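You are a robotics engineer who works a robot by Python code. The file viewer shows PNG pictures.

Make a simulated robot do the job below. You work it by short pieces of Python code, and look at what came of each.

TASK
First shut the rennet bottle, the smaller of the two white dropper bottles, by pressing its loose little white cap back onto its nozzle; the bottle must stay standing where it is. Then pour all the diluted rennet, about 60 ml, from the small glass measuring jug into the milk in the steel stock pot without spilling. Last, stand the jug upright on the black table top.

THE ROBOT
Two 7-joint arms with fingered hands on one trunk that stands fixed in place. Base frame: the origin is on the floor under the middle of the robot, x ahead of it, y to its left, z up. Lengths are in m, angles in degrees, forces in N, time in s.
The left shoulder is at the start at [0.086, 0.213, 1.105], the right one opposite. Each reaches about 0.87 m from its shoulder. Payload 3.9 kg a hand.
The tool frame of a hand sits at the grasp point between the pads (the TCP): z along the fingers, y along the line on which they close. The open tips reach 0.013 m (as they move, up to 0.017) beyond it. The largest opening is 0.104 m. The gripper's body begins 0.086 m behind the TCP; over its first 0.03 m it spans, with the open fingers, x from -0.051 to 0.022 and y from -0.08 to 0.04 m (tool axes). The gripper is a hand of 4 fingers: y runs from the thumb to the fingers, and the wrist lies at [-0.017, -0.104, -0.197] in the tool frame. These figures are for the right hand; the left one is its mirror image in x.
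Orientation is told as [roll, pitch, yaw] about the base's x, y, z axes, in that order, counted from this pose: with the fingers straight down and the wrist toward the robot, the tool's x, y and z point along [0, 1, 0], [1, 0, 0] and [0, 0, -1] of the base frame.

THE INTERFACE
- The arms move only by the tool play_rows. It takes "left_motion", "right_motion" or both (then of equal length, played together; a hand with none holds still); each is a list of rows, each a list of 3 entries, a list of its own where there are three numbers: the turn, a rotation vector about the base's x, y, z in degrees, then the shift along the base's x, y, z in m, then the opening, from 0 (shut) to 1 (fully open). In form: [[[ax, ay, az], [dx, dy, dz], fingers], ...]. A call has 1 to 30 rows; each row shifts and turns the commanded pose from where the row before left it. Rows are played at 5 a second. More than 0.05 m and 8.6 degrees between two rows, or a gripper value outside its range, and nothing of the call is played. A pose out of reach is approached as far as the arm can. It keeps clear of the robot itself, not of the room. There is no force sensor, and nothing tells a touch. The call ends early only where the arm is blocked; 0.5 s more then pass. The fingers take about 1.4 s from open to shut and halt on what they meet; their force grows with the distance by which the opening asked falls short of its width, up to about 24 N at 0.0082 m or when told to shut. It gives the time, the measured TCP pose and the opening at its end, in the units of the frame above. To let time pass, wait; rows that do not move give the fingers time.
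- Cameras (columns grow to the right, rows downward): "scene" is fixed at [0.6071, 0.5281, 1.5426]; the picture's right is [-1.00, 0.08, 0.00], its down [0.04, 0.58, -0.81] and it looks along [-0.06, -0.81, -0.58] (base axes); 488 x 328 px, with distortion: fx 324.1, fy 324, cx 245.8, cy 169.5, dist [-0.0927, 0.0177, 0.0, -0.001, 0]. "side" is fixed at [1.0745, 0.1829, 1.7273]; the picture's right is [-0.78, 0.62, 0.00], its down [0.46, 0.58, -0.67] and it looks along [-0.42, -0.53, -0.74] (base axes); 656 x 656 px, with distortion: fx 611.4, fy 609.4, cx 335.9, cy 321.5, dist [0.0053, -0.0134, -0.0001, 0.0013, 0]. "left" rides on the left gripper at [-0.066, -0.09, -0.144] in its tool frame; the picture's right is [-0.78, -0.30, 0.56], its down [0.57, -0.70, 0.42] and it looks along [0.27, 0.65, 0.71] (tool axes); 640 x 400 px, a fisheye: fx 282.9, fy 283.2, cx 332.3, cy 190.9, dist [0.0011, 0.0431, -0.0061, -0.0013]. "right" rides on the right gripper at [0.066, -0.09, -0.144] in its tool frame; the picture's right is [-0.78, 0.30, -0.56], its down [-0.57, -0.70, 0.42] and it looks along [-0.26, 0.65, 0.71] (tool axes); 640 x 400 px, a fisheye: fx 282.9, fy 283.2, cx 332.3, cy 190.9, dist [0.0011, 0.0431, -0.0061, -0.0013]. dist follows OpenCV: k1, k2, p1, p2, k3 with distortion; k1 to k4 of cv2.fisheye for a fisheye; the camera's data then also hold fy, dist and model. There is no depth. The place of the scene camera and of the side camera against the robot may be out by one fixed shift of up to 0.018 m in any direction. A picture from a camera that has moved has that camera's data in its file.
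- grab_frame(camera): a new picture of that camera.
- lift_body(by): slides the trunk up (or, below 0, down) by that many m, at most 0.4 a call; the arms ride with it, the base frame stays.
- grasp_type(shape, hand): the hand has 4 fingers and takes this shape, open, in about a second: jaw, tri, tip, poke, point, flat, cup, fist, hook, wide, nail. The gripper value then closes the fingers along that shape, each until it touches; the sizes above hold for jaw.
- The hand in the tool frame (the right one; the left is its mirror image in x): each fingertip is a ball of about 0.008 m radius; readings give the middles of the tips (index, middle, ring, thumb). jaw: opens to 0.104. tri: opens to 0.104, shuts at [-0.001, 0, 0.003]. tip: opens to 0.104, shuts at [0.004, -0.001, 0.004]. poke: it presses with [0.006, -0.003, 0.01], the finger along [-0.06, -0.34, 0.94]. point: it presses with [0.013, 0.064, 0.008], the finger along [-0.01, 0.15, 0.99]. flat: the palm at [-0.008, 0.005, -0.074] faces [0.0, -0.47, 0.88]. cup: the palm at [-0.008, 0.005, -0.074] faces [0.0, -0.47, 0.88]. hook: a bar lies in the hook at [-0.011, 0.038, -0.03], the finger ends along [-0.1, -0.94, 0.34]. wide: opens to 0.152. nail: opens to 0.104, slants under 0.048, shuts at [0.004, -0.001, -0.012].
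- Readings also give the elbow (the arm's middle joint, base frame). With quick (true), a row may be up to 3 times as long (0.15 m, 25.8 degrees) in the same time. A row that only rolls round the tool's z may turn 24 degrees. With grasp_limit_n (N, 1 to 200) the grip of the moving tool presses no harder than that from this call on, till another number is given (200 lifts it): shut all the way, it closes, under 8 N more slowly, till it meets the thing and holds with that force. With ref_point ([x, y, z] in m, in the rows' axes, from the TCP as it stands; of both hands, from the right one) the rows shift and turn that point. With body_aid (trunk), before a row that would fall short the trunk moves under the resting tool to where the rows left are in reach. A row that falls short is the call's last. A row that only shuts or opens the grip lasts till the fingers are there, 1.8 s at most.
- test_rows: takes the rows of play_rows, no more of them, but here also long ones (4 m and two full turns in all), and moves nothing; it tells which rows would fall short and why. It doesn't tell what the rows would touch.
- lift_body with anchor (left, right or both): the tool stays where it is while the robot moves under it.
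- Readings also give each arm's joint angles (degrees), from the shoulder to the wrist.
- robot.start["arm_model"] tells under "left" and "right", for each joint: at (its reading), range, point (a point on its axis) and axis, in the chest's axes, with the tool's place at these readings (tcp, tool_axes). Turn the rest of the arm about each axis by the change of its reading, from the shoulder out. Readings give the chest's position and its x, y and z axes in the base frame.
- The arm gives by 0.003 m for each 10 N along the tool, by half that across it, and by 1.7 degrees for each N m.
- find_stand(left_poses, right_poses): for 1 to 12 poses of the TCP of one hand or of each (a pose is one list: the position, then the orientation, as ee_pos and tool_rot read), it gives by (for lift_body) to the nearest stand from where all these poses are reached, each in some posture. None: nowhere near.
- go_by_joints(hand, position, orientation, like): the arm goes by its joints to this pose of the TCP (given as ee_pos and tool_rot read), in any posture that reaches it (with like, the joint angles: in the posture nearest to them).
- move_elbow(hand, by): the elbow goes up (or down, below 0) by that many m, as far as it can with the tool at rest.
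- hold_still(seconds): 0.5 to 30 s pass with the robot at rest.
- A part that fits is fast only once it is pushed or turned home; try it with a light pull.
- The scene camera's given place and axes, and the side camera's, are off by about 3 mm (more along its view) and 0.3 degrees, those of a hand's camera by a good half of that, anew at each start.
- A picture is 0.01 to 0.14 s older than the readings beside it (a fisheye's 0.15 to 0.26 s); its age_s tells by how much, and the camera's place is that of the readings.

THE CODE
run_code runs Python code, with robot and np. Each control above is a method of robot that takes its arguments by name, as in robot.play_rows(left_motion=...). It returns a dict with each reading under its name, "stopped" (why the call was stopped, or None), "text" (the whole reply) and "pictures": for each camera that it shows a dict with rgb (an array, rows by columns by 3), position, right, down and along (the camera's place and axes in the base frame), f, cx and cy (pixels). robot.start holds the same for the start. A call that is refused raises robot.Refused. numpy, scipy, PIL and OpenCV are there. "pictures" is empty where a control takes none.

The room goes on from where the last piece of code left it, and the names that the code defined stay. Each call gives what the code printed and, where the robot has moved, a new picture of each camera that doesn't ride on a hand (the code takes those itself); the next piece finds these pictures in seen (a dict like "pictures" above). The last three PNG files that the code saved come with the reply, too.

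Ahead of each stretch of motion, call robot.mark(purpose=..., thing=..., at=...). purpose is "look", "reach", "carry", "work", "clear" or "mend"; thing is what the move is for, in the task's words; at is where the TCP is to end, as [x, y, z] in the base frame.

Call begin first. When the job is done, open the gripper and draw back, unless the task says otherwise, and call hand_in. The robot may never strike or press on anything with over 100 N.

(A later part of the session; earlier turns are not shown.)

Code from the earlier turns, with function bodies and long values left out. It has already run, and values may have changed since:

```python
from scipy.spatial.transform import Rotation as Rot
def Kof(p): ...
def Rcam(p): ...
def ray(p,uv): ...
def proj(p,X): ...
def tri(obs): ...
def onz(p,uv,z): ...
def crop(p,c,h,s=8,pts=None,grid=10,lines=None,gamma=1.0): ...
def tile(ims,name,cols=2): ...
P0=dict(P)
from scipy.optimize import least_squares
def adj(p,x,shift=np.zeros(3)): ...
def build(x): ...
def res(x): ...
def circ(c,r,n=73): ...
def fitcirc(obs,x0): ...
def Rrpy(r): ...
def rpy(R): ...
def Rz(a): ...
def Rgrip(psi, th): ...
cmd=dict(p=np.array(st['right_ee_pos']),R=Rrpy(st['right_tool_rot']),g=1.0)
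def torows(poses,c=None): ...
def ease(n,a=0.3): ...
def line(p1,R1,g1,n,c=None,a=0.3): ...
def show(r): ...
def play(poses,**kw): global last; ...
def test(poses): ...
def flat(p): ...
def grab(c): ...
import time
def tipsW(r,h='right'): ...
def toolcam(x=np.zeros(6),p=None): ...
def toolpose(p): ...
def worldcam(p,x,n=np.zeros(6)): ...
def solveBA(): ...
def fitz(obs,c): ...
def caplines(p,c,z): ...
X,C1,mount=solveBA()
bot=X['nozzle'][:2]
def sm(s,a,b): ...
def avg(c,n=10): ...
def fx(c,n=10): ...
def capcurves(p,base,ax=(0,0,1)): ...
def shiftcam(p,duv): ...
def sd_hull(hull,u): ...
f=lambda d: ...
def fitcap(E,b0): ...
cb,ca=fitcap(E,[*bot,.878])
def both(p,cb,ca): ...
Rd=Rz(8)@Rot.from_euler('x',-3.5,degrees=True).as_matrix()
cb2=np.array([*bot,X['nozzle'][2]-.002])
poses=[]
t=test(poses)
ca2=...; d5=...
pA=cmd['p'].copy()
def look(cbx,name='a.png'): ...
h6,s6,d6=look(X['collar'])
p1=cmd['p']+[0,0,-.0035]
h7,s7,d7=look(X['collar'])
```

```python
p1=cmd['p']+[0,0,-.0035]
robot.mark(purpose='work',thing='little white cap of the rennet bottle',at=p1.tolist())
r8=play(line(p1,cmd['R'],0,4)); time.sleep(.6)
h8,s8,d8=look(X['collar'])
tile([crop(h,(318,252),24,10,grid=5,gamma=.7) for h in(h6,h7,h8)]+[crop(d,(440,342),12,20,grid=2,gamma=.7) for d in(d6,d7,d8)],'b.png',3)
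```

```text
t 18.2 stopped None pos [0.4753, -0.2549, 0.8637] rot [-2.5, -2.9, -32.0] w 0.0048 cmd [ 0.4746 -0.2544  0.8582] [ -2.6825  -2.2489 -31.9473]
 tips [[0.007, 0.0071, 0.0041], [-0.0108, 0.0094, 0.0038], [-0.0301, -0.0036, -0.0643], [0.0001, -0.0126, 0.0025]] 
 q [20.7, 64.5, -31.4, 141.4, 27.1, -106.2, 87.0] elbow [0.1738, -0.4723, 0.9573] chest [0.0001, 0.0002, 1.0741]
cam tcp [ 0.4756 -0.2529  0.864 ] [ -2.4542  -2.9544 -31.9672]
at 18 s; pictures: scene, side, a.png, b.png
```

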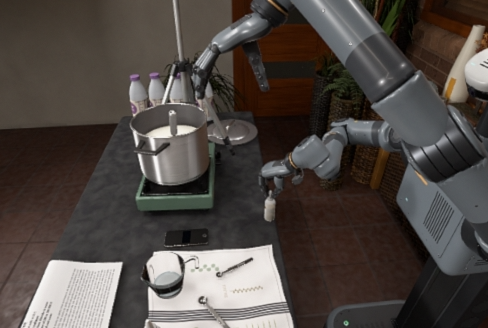

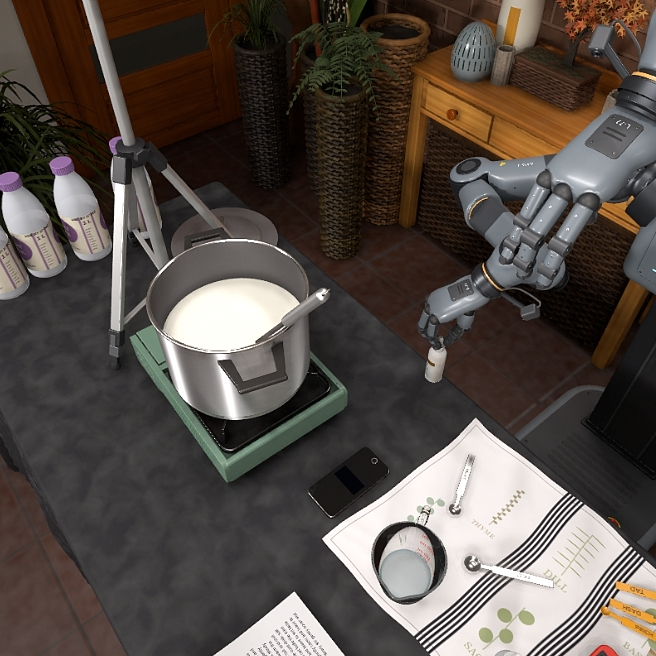

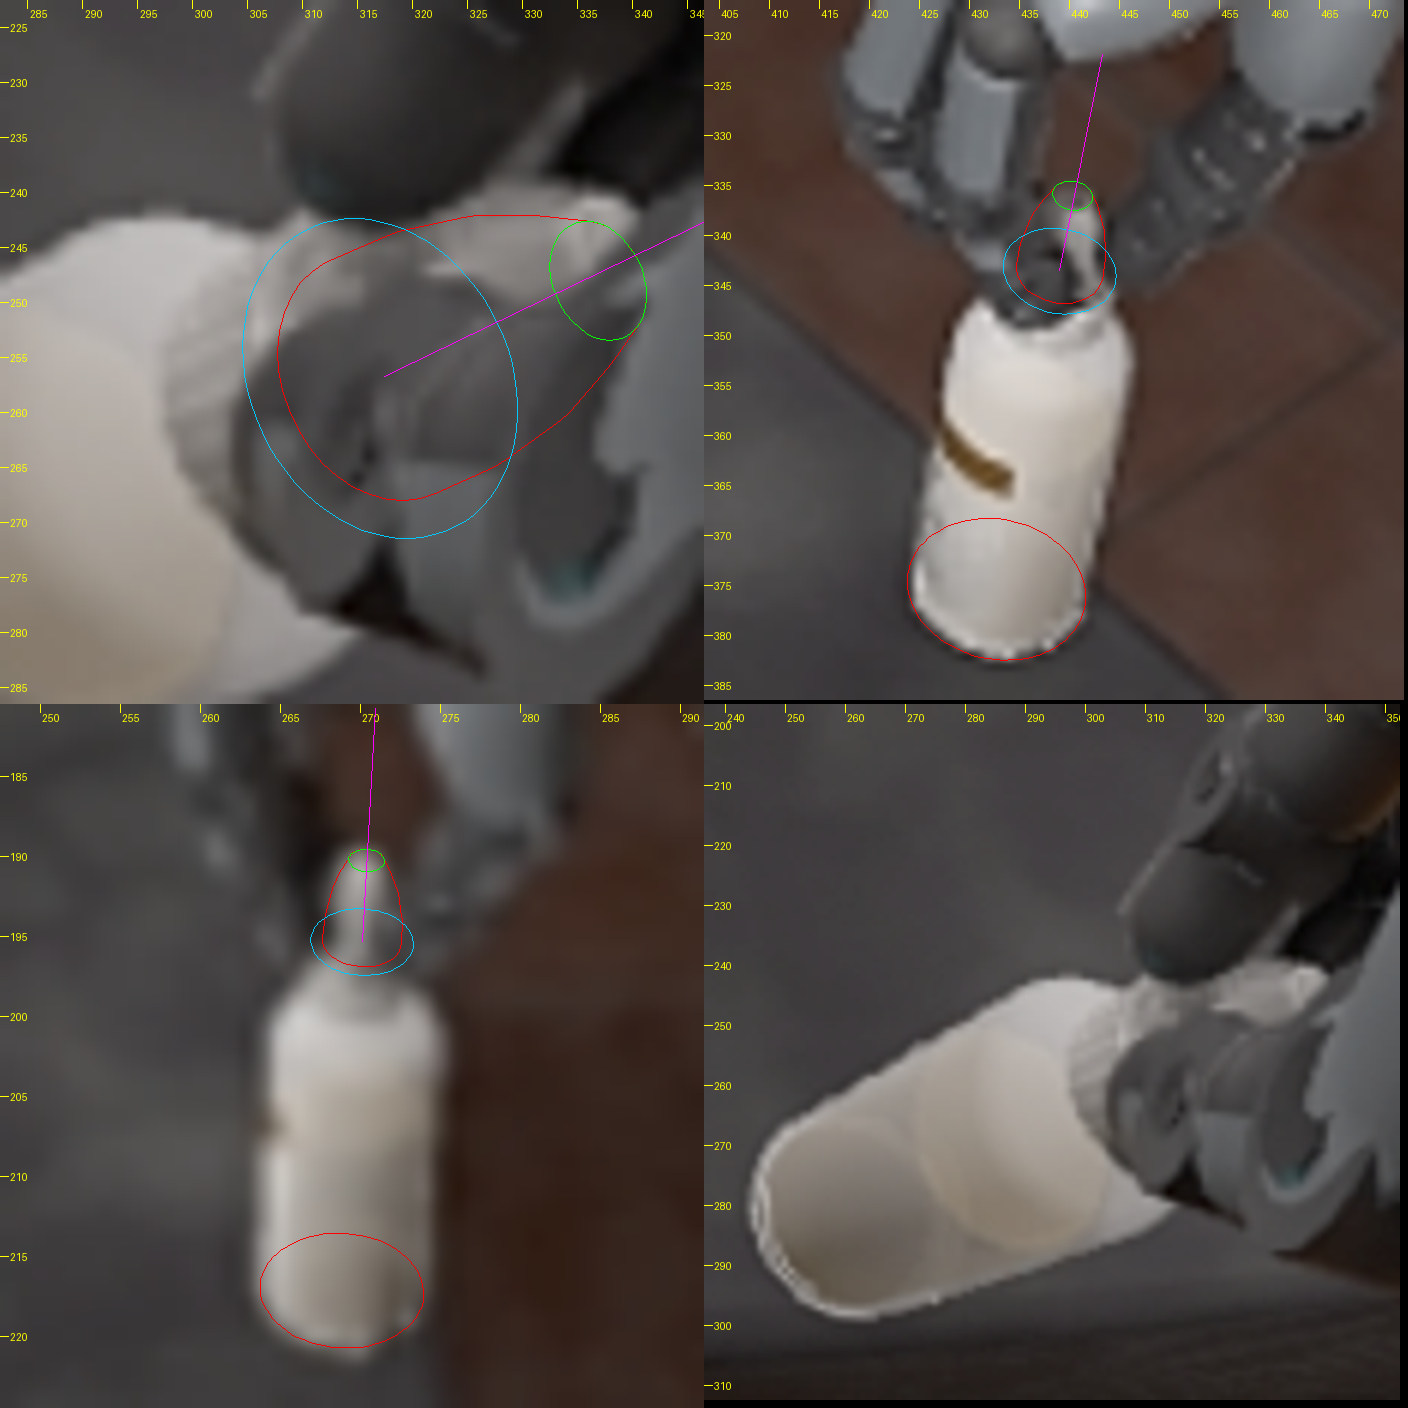

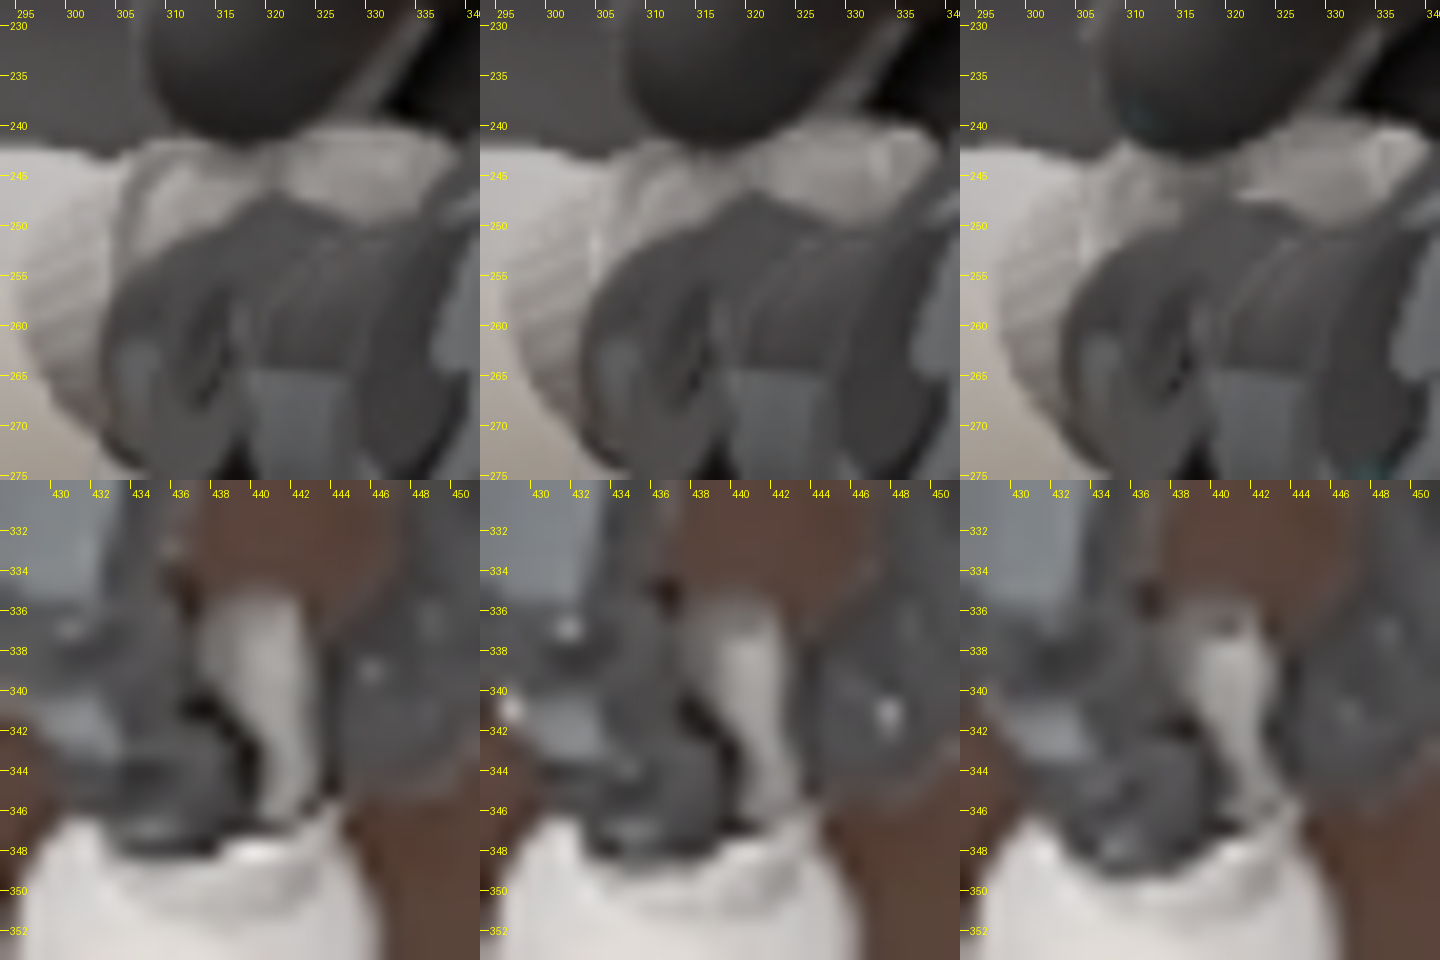

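```python
p0=cmd['p'].copy(); Rc=cmd['R']
poses=[(p0+[0,0,.002],Rc,0),(p0+[0,0,.0045],Rc,0),(p0+[0,0,.0045],Rc,.35)]
for s in ease(7): poses.append((p0+[0,0,.0045+.06*s],Rc,.35+.25*s))
robot.mark(purpose='clear',thing='little white cap of the rennet bottle',at=poses[-1][0].tolist())
r9=play(poses); time.sleep(.6)
H9=avg('right'); h9=worldcam(H9,mount); s9,d9=fx('scene'),fx('side')
c=proj(h9,X['collar']); ca2=np.array([0,0,1.])
tile([crop(h9,c,32,11,grid=5,gamma=1,lines=both(h9,X['collar'],ca2)),crop(h9,c,32,11,grid=5),crop(d9,(437,358),29,12,grid=5),crop(s9,(270,205),22,16,grid=5)],'a.png',2)
```

```text
t 21.6 stopped None pos [0.4724, -0.254, 0.9224] rot [-2.5, -2.5, -31.9] w 0.0618 cmd [ 0.4746 -0.2544  0.9227] [ -2.6825  -2.2489 -31.9473]
 tips [[0.0099, 0.0391, 0.004], [-0.0109, 0.0391, 0.0041], [-0.0296, -0.0074, -0.0542], [0.0003, -0.0397, 0.0022]] 
 q [27.4, 65.7, -24.4, 143.4, 38.4, -113.5, 85.8] elbow [0.1968, -0.4719, 0.9771] chest [0.0003, 0.0001, 1.0713]
at 22 s; pictures: scene, side, a.png
```

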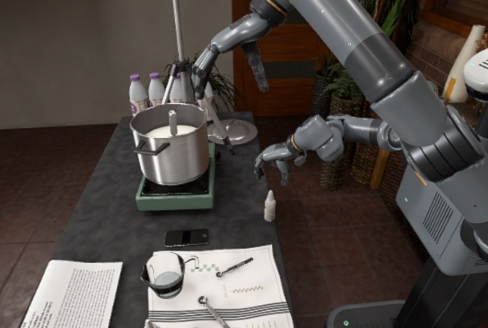

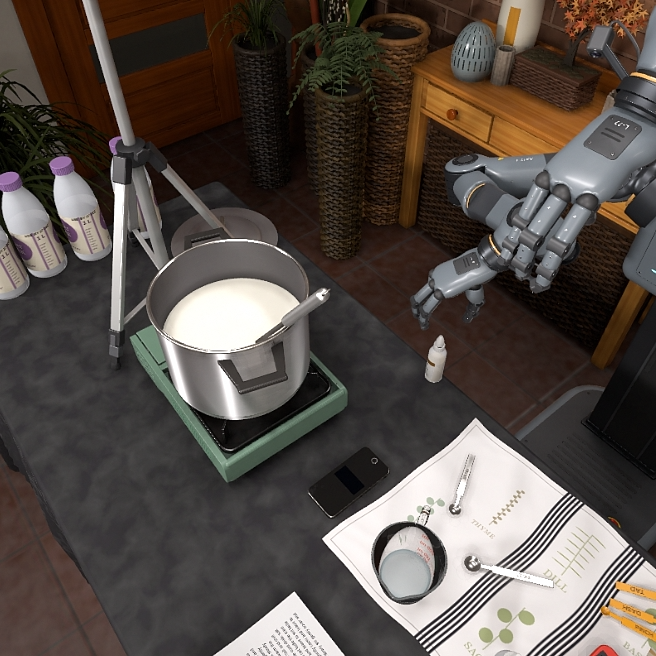

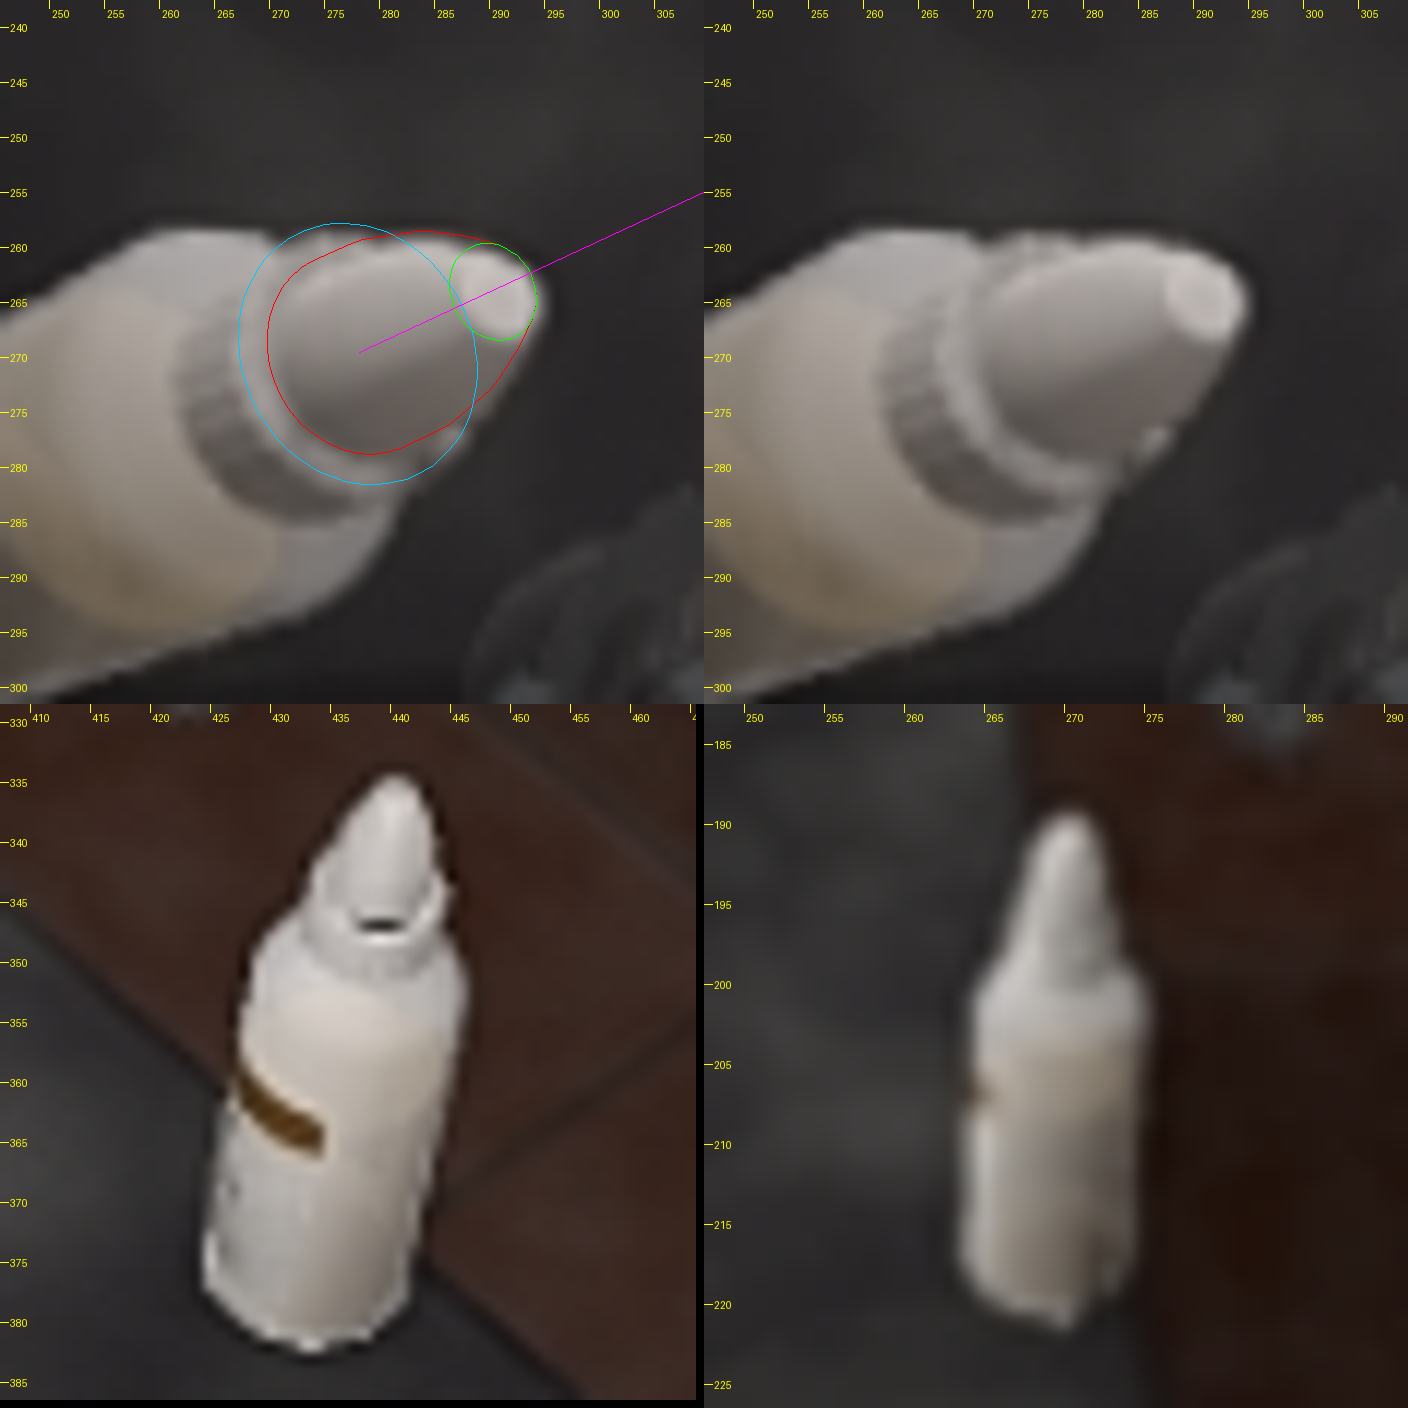

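```python
d0=dict(d9);d0['rgb']=P0['side']['rgb']
tile([crop(d,(436,358),(14,28),12,grid=4) for d in(d0,d5,d6,d7,d8,d9)],'a.png',3)
from scipy.ndimage import map_coordinates, gaussian_filter
def prof1(p,a,b,n=41):
    g=p['rgb'].astype(float).mean(2);t=np.linspace(0,1,n);u=np.outer(1-t,a)+np.outer(t,b);return u,map_coordinates(g,[u[:,1],u[:,0]],order=3)
for nm,d in zip('0 5 6 7 8 9'.split(),(d0,d5,d6,d7,d8,d9)):
    g=d['rgb'].astype(float); w=np.clip(190-g[356:370,428:435,2],0,None); yy=np.arange(356,370)[:,None]
    print(nm,'label y',round((w*yy).sum()/w.sum(),2),'top col',g[332:340,440].mean(1).round(),'rim',g[343:353,440].mean(1).round())
l9=fx('left',6)
tile([crop(h9,proj(h9,X['collar'])+[2,0],20,20,grid=2,gamma=1.5),crop(l9,(578,297),20,20,grid=5,gamma=1.5)],'b.png',2)
```

```text
0 label y 363.04 top col [ 44.  43.  45.  45.  36. 172. 255. 216.] rim [151. 138. 169. 213. 220. 209. 172. 168. 160. 183.]
5 label y 363.05 top col [78. 73. 49. 29. 39. 52. 51. 46.] rim [114. 110. 105. 107. 103. 212. 171. 166. 158. 183.]
6 label y 363.02 top col [ 43.  44.  43.  60.  90. 109. 122. 119.] rim [ 10.  12.  19.  35.  37. 215. 170. 159. 152. 177.]
7 label y 363.03 top col [ 43.  44.  44.  52.  73.  88. 119. 115.] rim [ 14.  18.  29.  30.  19. 155. 180. 162. 151. 182.]
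8 label y 363.08 top col [ 43.  44.  43.  52.  71.  75. 123. 128.] rim [ 40.  27.  30.  33.  24.  83. 176. 168. 156. 175.]
9 label y 363.05 top col [ 44.  42.  45. 145. 188. 214. 213. 207.] rim [189. 180. 176. 174.  50. 210. 173. 168. 164. 181.]
at 22 s; pictures: a.png, b.png
```

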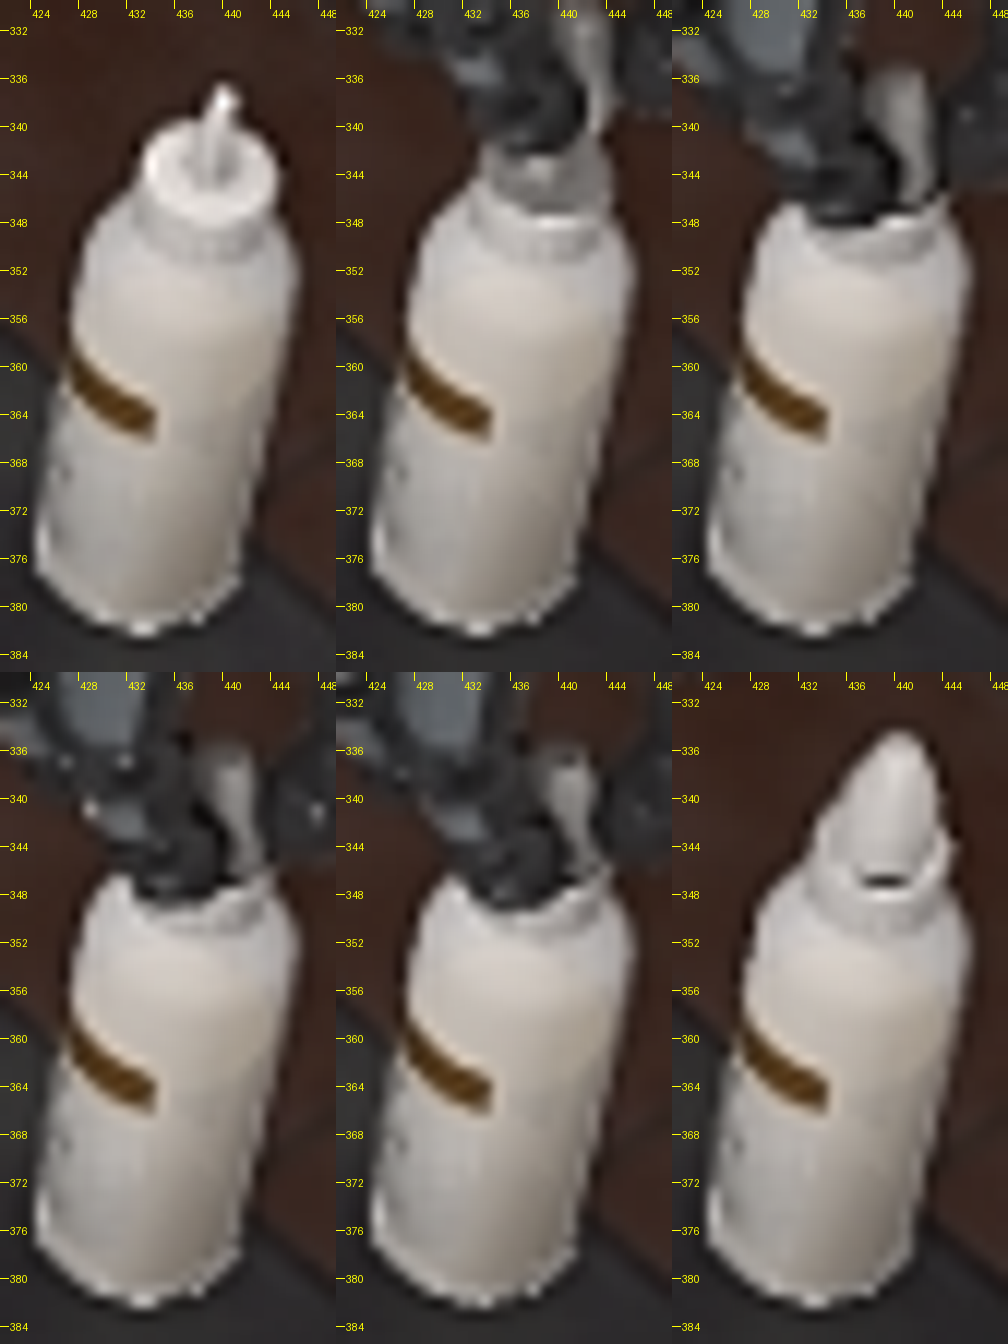

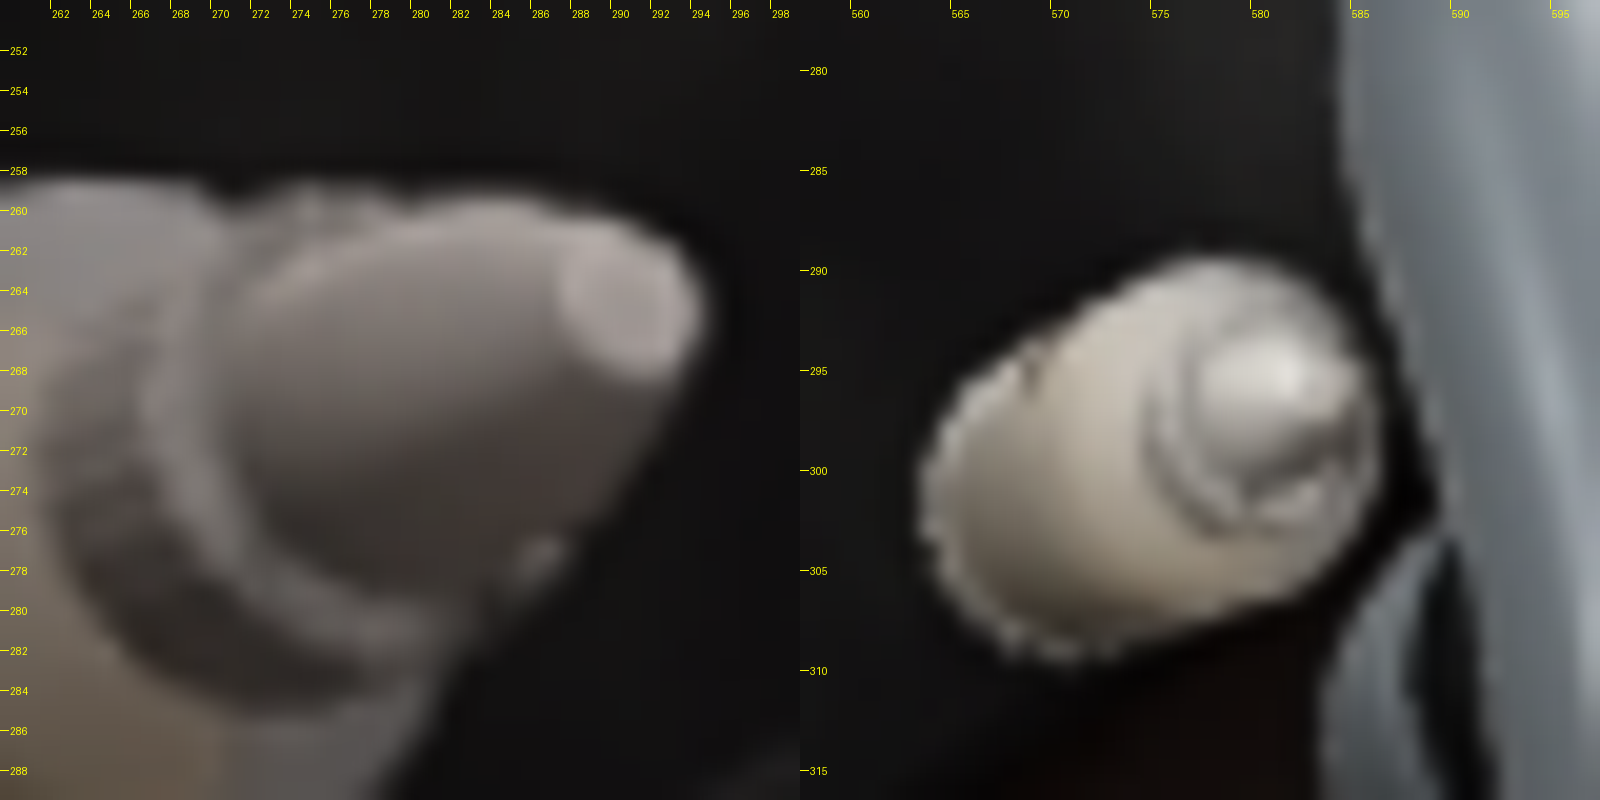

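```python
def labely(d):
    g=d['rgb'].astype(float); w=np.clip(190-g[354:371,428:435,2],0,None); yy=np.arange(354,371)[:,None]; return round((w*yy).sum()/w.sum(),2)
pq=np.array([*cmd['p'][:2],.864])
robot.mark(purpose='reach',thing='little white cap of the rennet bottle',at=pq.tolist())
poses=line(pq,Rc,.25,7)+[(pq,Rc,.25),(pq,Rc,0.)]
r10=play(poses); time.sleep(.5)
d10=fx('side',6); h10=worldcam(avg('right',6),mount); print('label',labely(d9),labely(d10))
tile([crop(h10,(295,255),58,6,grid=10,gamma=.7),crop(d10,(437,358),29,12,grid=5)],'a.png',2)
```

```text
t 24.6 stopped None pos [0.4745, -0.2532, 0.8636] rot [-2.6, -2.5, -31.9] w 0.0067 cmd [ 0.4746 -0.2544  0.864 ] [ -2.6825  -2.2489 -31.9473]
 tips [[0.0069, 0.0072, 0.0036], [-0.0112, 0.0127, 0.0044], [-0.0296, -0.0074, -0.0542], [-0.0013, -0.0146, 0.0029]] 
 q [21.6, 65.6, -31.8, 141.7, 28.6, -106.2, 87.9] elbow [0.1769, -0.4745, 0.9578] chest [0.0004, 0.0, 1.0714]
label 363.04 362.69
at 25 s; pictures: scene, side, a.png
```

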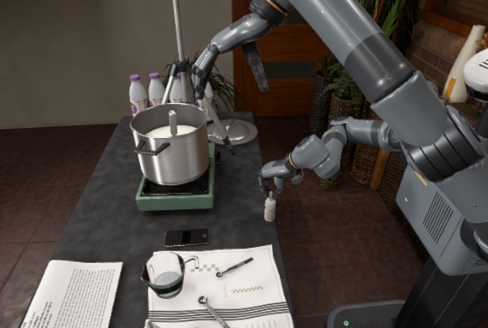

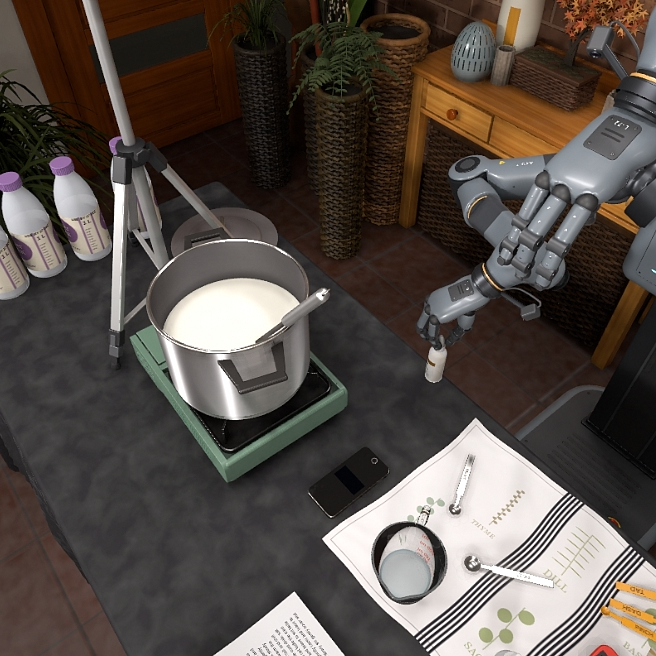

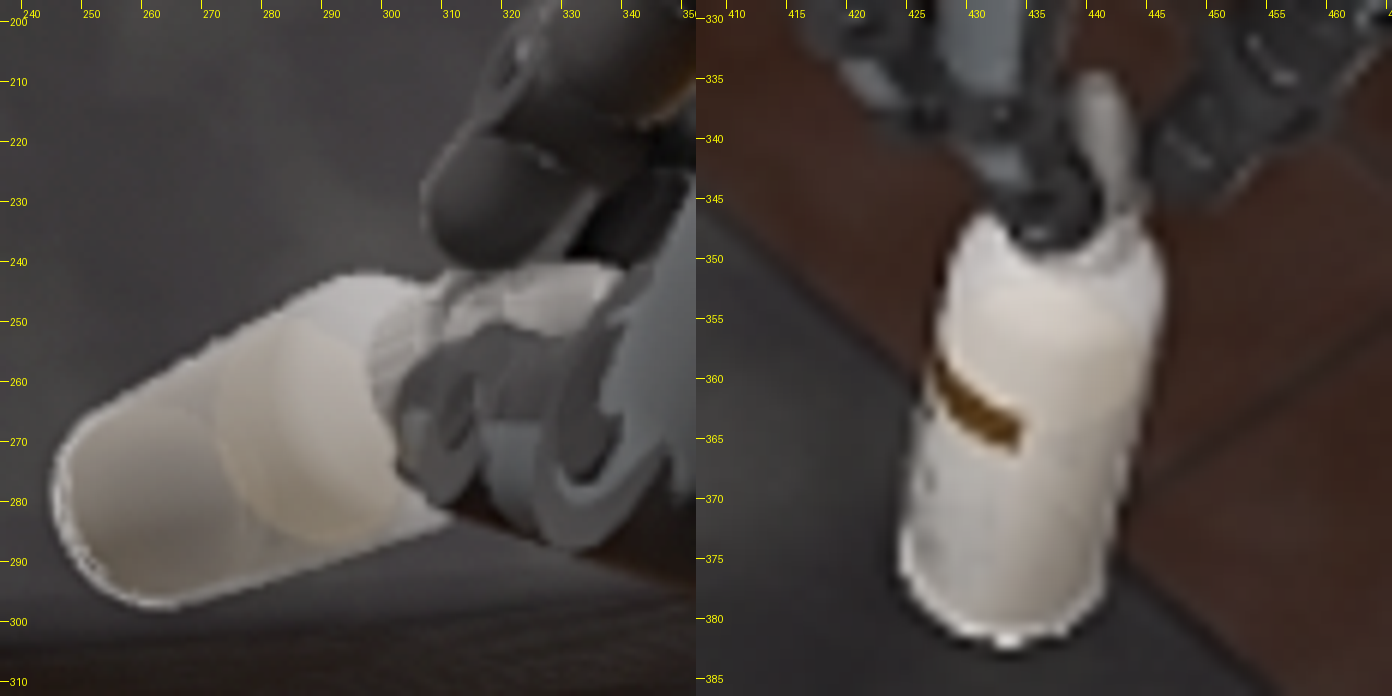

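```python
p1=cmd['p']+[0,0,.0025]
robot.mark(purpose='work',thing='little white cap of the rennet bottle',at=p1.tolist())
r11=play(line(p1,Rc,0,3)); time.sleep(.5)
d11=fx('side',6); h11=worldcam(avg('right',6),mount); print('label',labely(d9),labely(d10),labely(d11))
tile([crop(h,(295,262),58,6,grid=10,gamma=.7) for h in(h10,h11)]+[crop(d,(437,358),29,12,grid=5) for d in(d10,d11)],'a.png',2)
```

```text
t 25.7 stopped None pos [0.474, -0.2529, 0.8659] rot [-2.6, -2.5, -31.9] w 0.0061 cmd [ 0.4746 -0.2544  0.8665] [ -2.6825  -2.2489 -31.9473]
 tips [[0.0072, 0.0052, 0.0031], [-0.0112, 0.0127, 0.0044], [-0.0292, -0.0058, -0.063], [0.0001, -0.0098, 0.0023]] 
 q [21.7, 65.7, -31.4, 141.9, 29.0, -106.5, 87.8] elbow [0.177, -0.4735, 0.9629] chest [0.0004, 0.0, 1.0714]
label 363.04 362.69 362.53
at 26 s; pictures: scene, side, a.png
```

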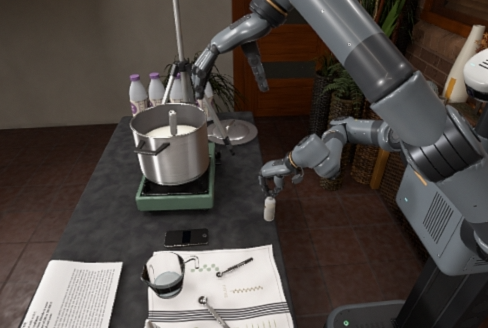

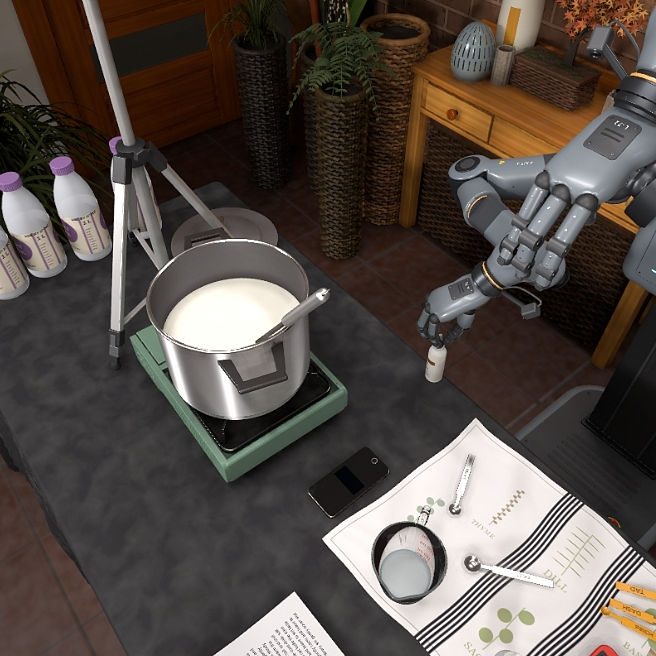

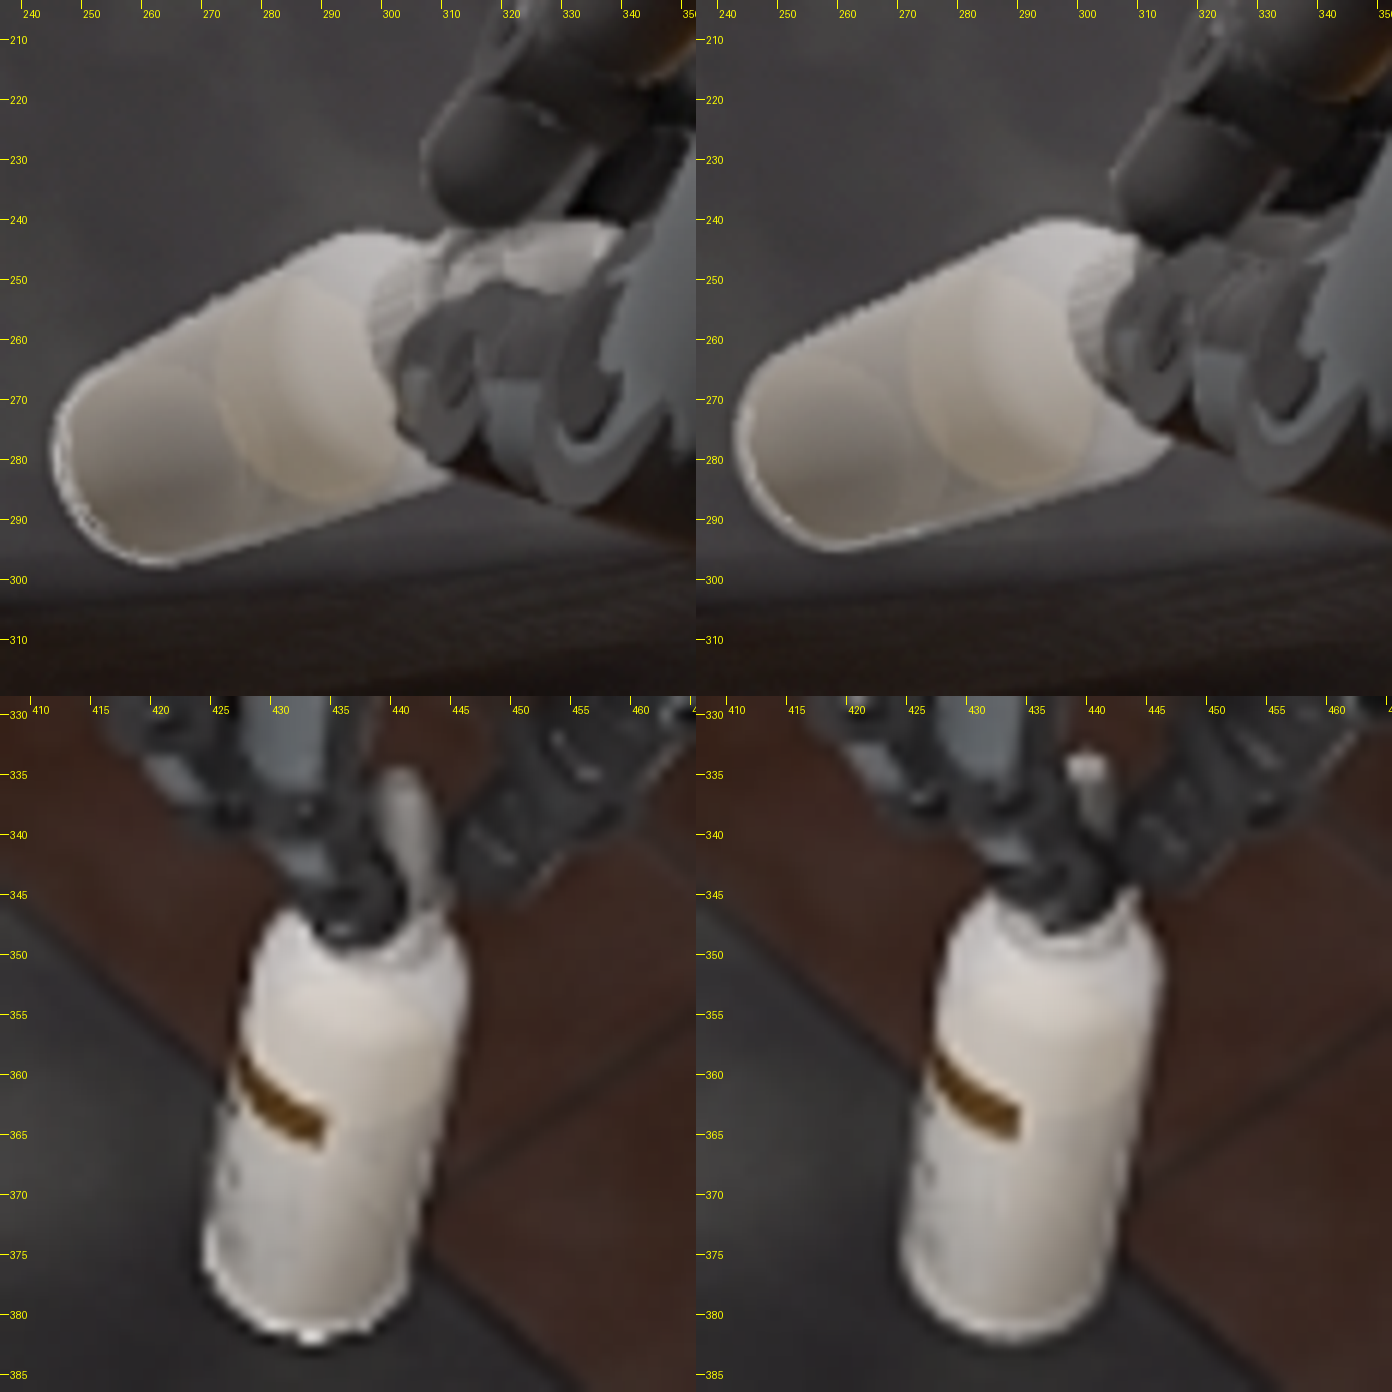

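```python
def edgepts(p,c,angs,r0,r1):
    g=p['rgb'].astype(float).mean(2);out=[]
    for a in np.radians(angs):
        t=np.arange(r0,r1,.05);u=np.array(c)+np.outer(t,[np.cos(a),np.sin(a)])
        v=map_coordinates(g,[u[:,1],u[:,0]],order=3);k=np.argmin(np.gradient(v));out.append(u[k])
    return out
s10=None
def fitbase(h,d,ch,cd):
    E=[(h,edgepts(h,ch,range(90,231,15),10,22)),(d,edgepts(d,cd,range(20,171,15),4,12))]
    f=lambda x:np.array([sd_hull(proj(p,circ(x/1000,.0175)),u) for p,us in E for u in us])
    J=lambda x:np.array([(f(x+e)-f(x-e))/.2 for e in np.eye(3)*.1]).T
    s=least_squares(f,np.array([*bot,.751])*1000,jac=J);return s.x,s.cost
print(fitbase(h6,d6,(260,280),(433,375)));print(fitbase(h10,d10,(261,280),(433,375)));print(fitbase(h11,d11,(259,278),(433,375)))
for d in(d9,d10,d11): print(d['rgb'][346:354,439].mean(1).round(), edgepts(d,(437,353),[180,0],5,13), edgepts(d,(433,375),[90],4,12))
s11=fx('scene',6)
tile([crop(s,(270,205),(14,22),16,grid=5) for s in(s9,s11)],'a.png',2)
```

```text
(array([ 471.6861, -257.8043,  751.3344]), np.float64(2.5486929702576058))
(array([ 471.8634, -256.3357,  752.2216]), np.float64(0.6330853152671663))
(array([ 473.5589, -254.3099,  755.8442]), np.float64(0.3723409333702115))
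[181.  46. 223. 178. 180. 181. 181. 194.] [array([428.4, 353. ]), array([446.35, 353.  ])] [array([433. , 382.5])]
[ 49.  42.  36.  51. 152. 166. 187. 198.] [array([428.45, 353.  ]), array([446.5, 353. ])] [array([433. , 382.5])]
[ 44.  41.  82. 184. 164. 186. 196. 196.] [array([427.6, 353. ]), array([446.05, 353.  ])] [array([433., 382.])]
at 26 s; pictures: a.png
```

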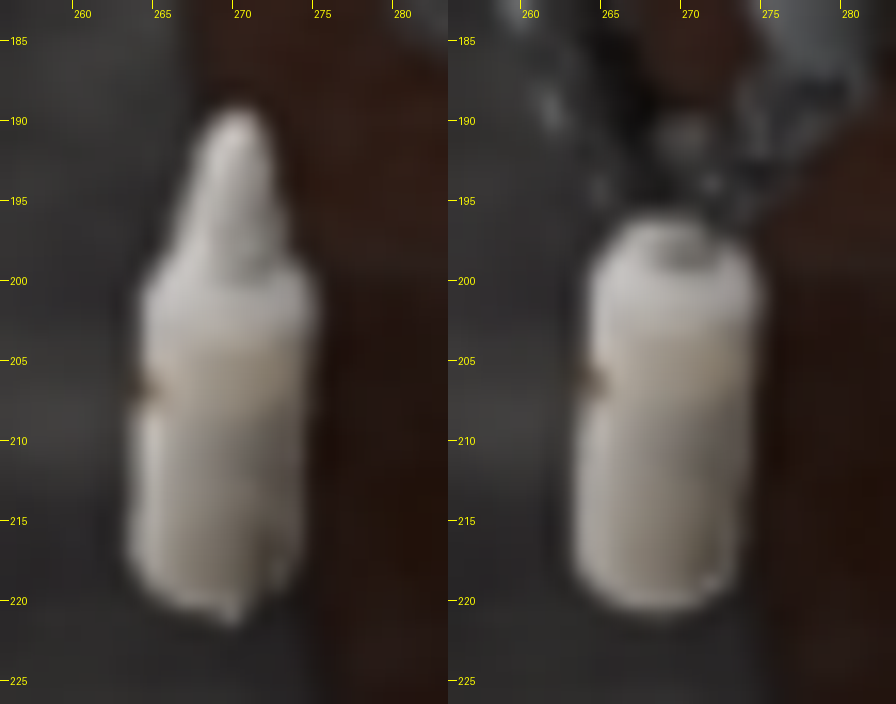

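```python
p0=cmd['p'].copy(); p1=p0+[0,0,-.0037]
poses=line(p1,Rc,0,3)+[(p1,Rc,0),(p1,Rc,.35)]
for s in ease(7): poses.append((p1+[0,0,.065*s],Rc,.35+.45*s))
robot.mark(purpose='clear',thing='little white cap of the rennet bottle',at=poses[-1][0].tolist())
r12=play(poses); time.sleep(.8)
h12=worldcam(avg('right',6),mount); s12,d12=fx('scene',6),fx('side',6)
c=proj(h12,X['collar']); print(labely(d12))
tile([crop(h12,c,32,11,grid=5,gamma=1,lines=both(h12,X['collar'],ca2)),crop(h12,c,32,11,grid=5),crop(d12,(437,358),29,12,grid=5),crop(s12,(270,205),22,16,grid=5)],'a.png',2)
```

```text
t 30.4 stopped None pos [0.4745, -0.2546, 0.9267] rot [-2.6, -2.5, -31.9] w 0.082 cmd [ 0.4746 -0.2544  0.9278] [ -2.6825  -2.2489 -31.9473]
 tips [[0.011, 0.0486, 0.0034], [-0.011, 0.0495, 0.0042], [-0.0299, -0.0074, -0.054], [0.0007, -0.0511, 0.0028]] 
 q [29.5, 69.1, -25.9, 143.5, 41.5, -111.5, 88.1] elbow [0.1965, -0.4765, 0.9965] chest [-0.0004, -0.0001, 1.0728]
362.62
at 30 s; pictures: scene, side, a.png
```

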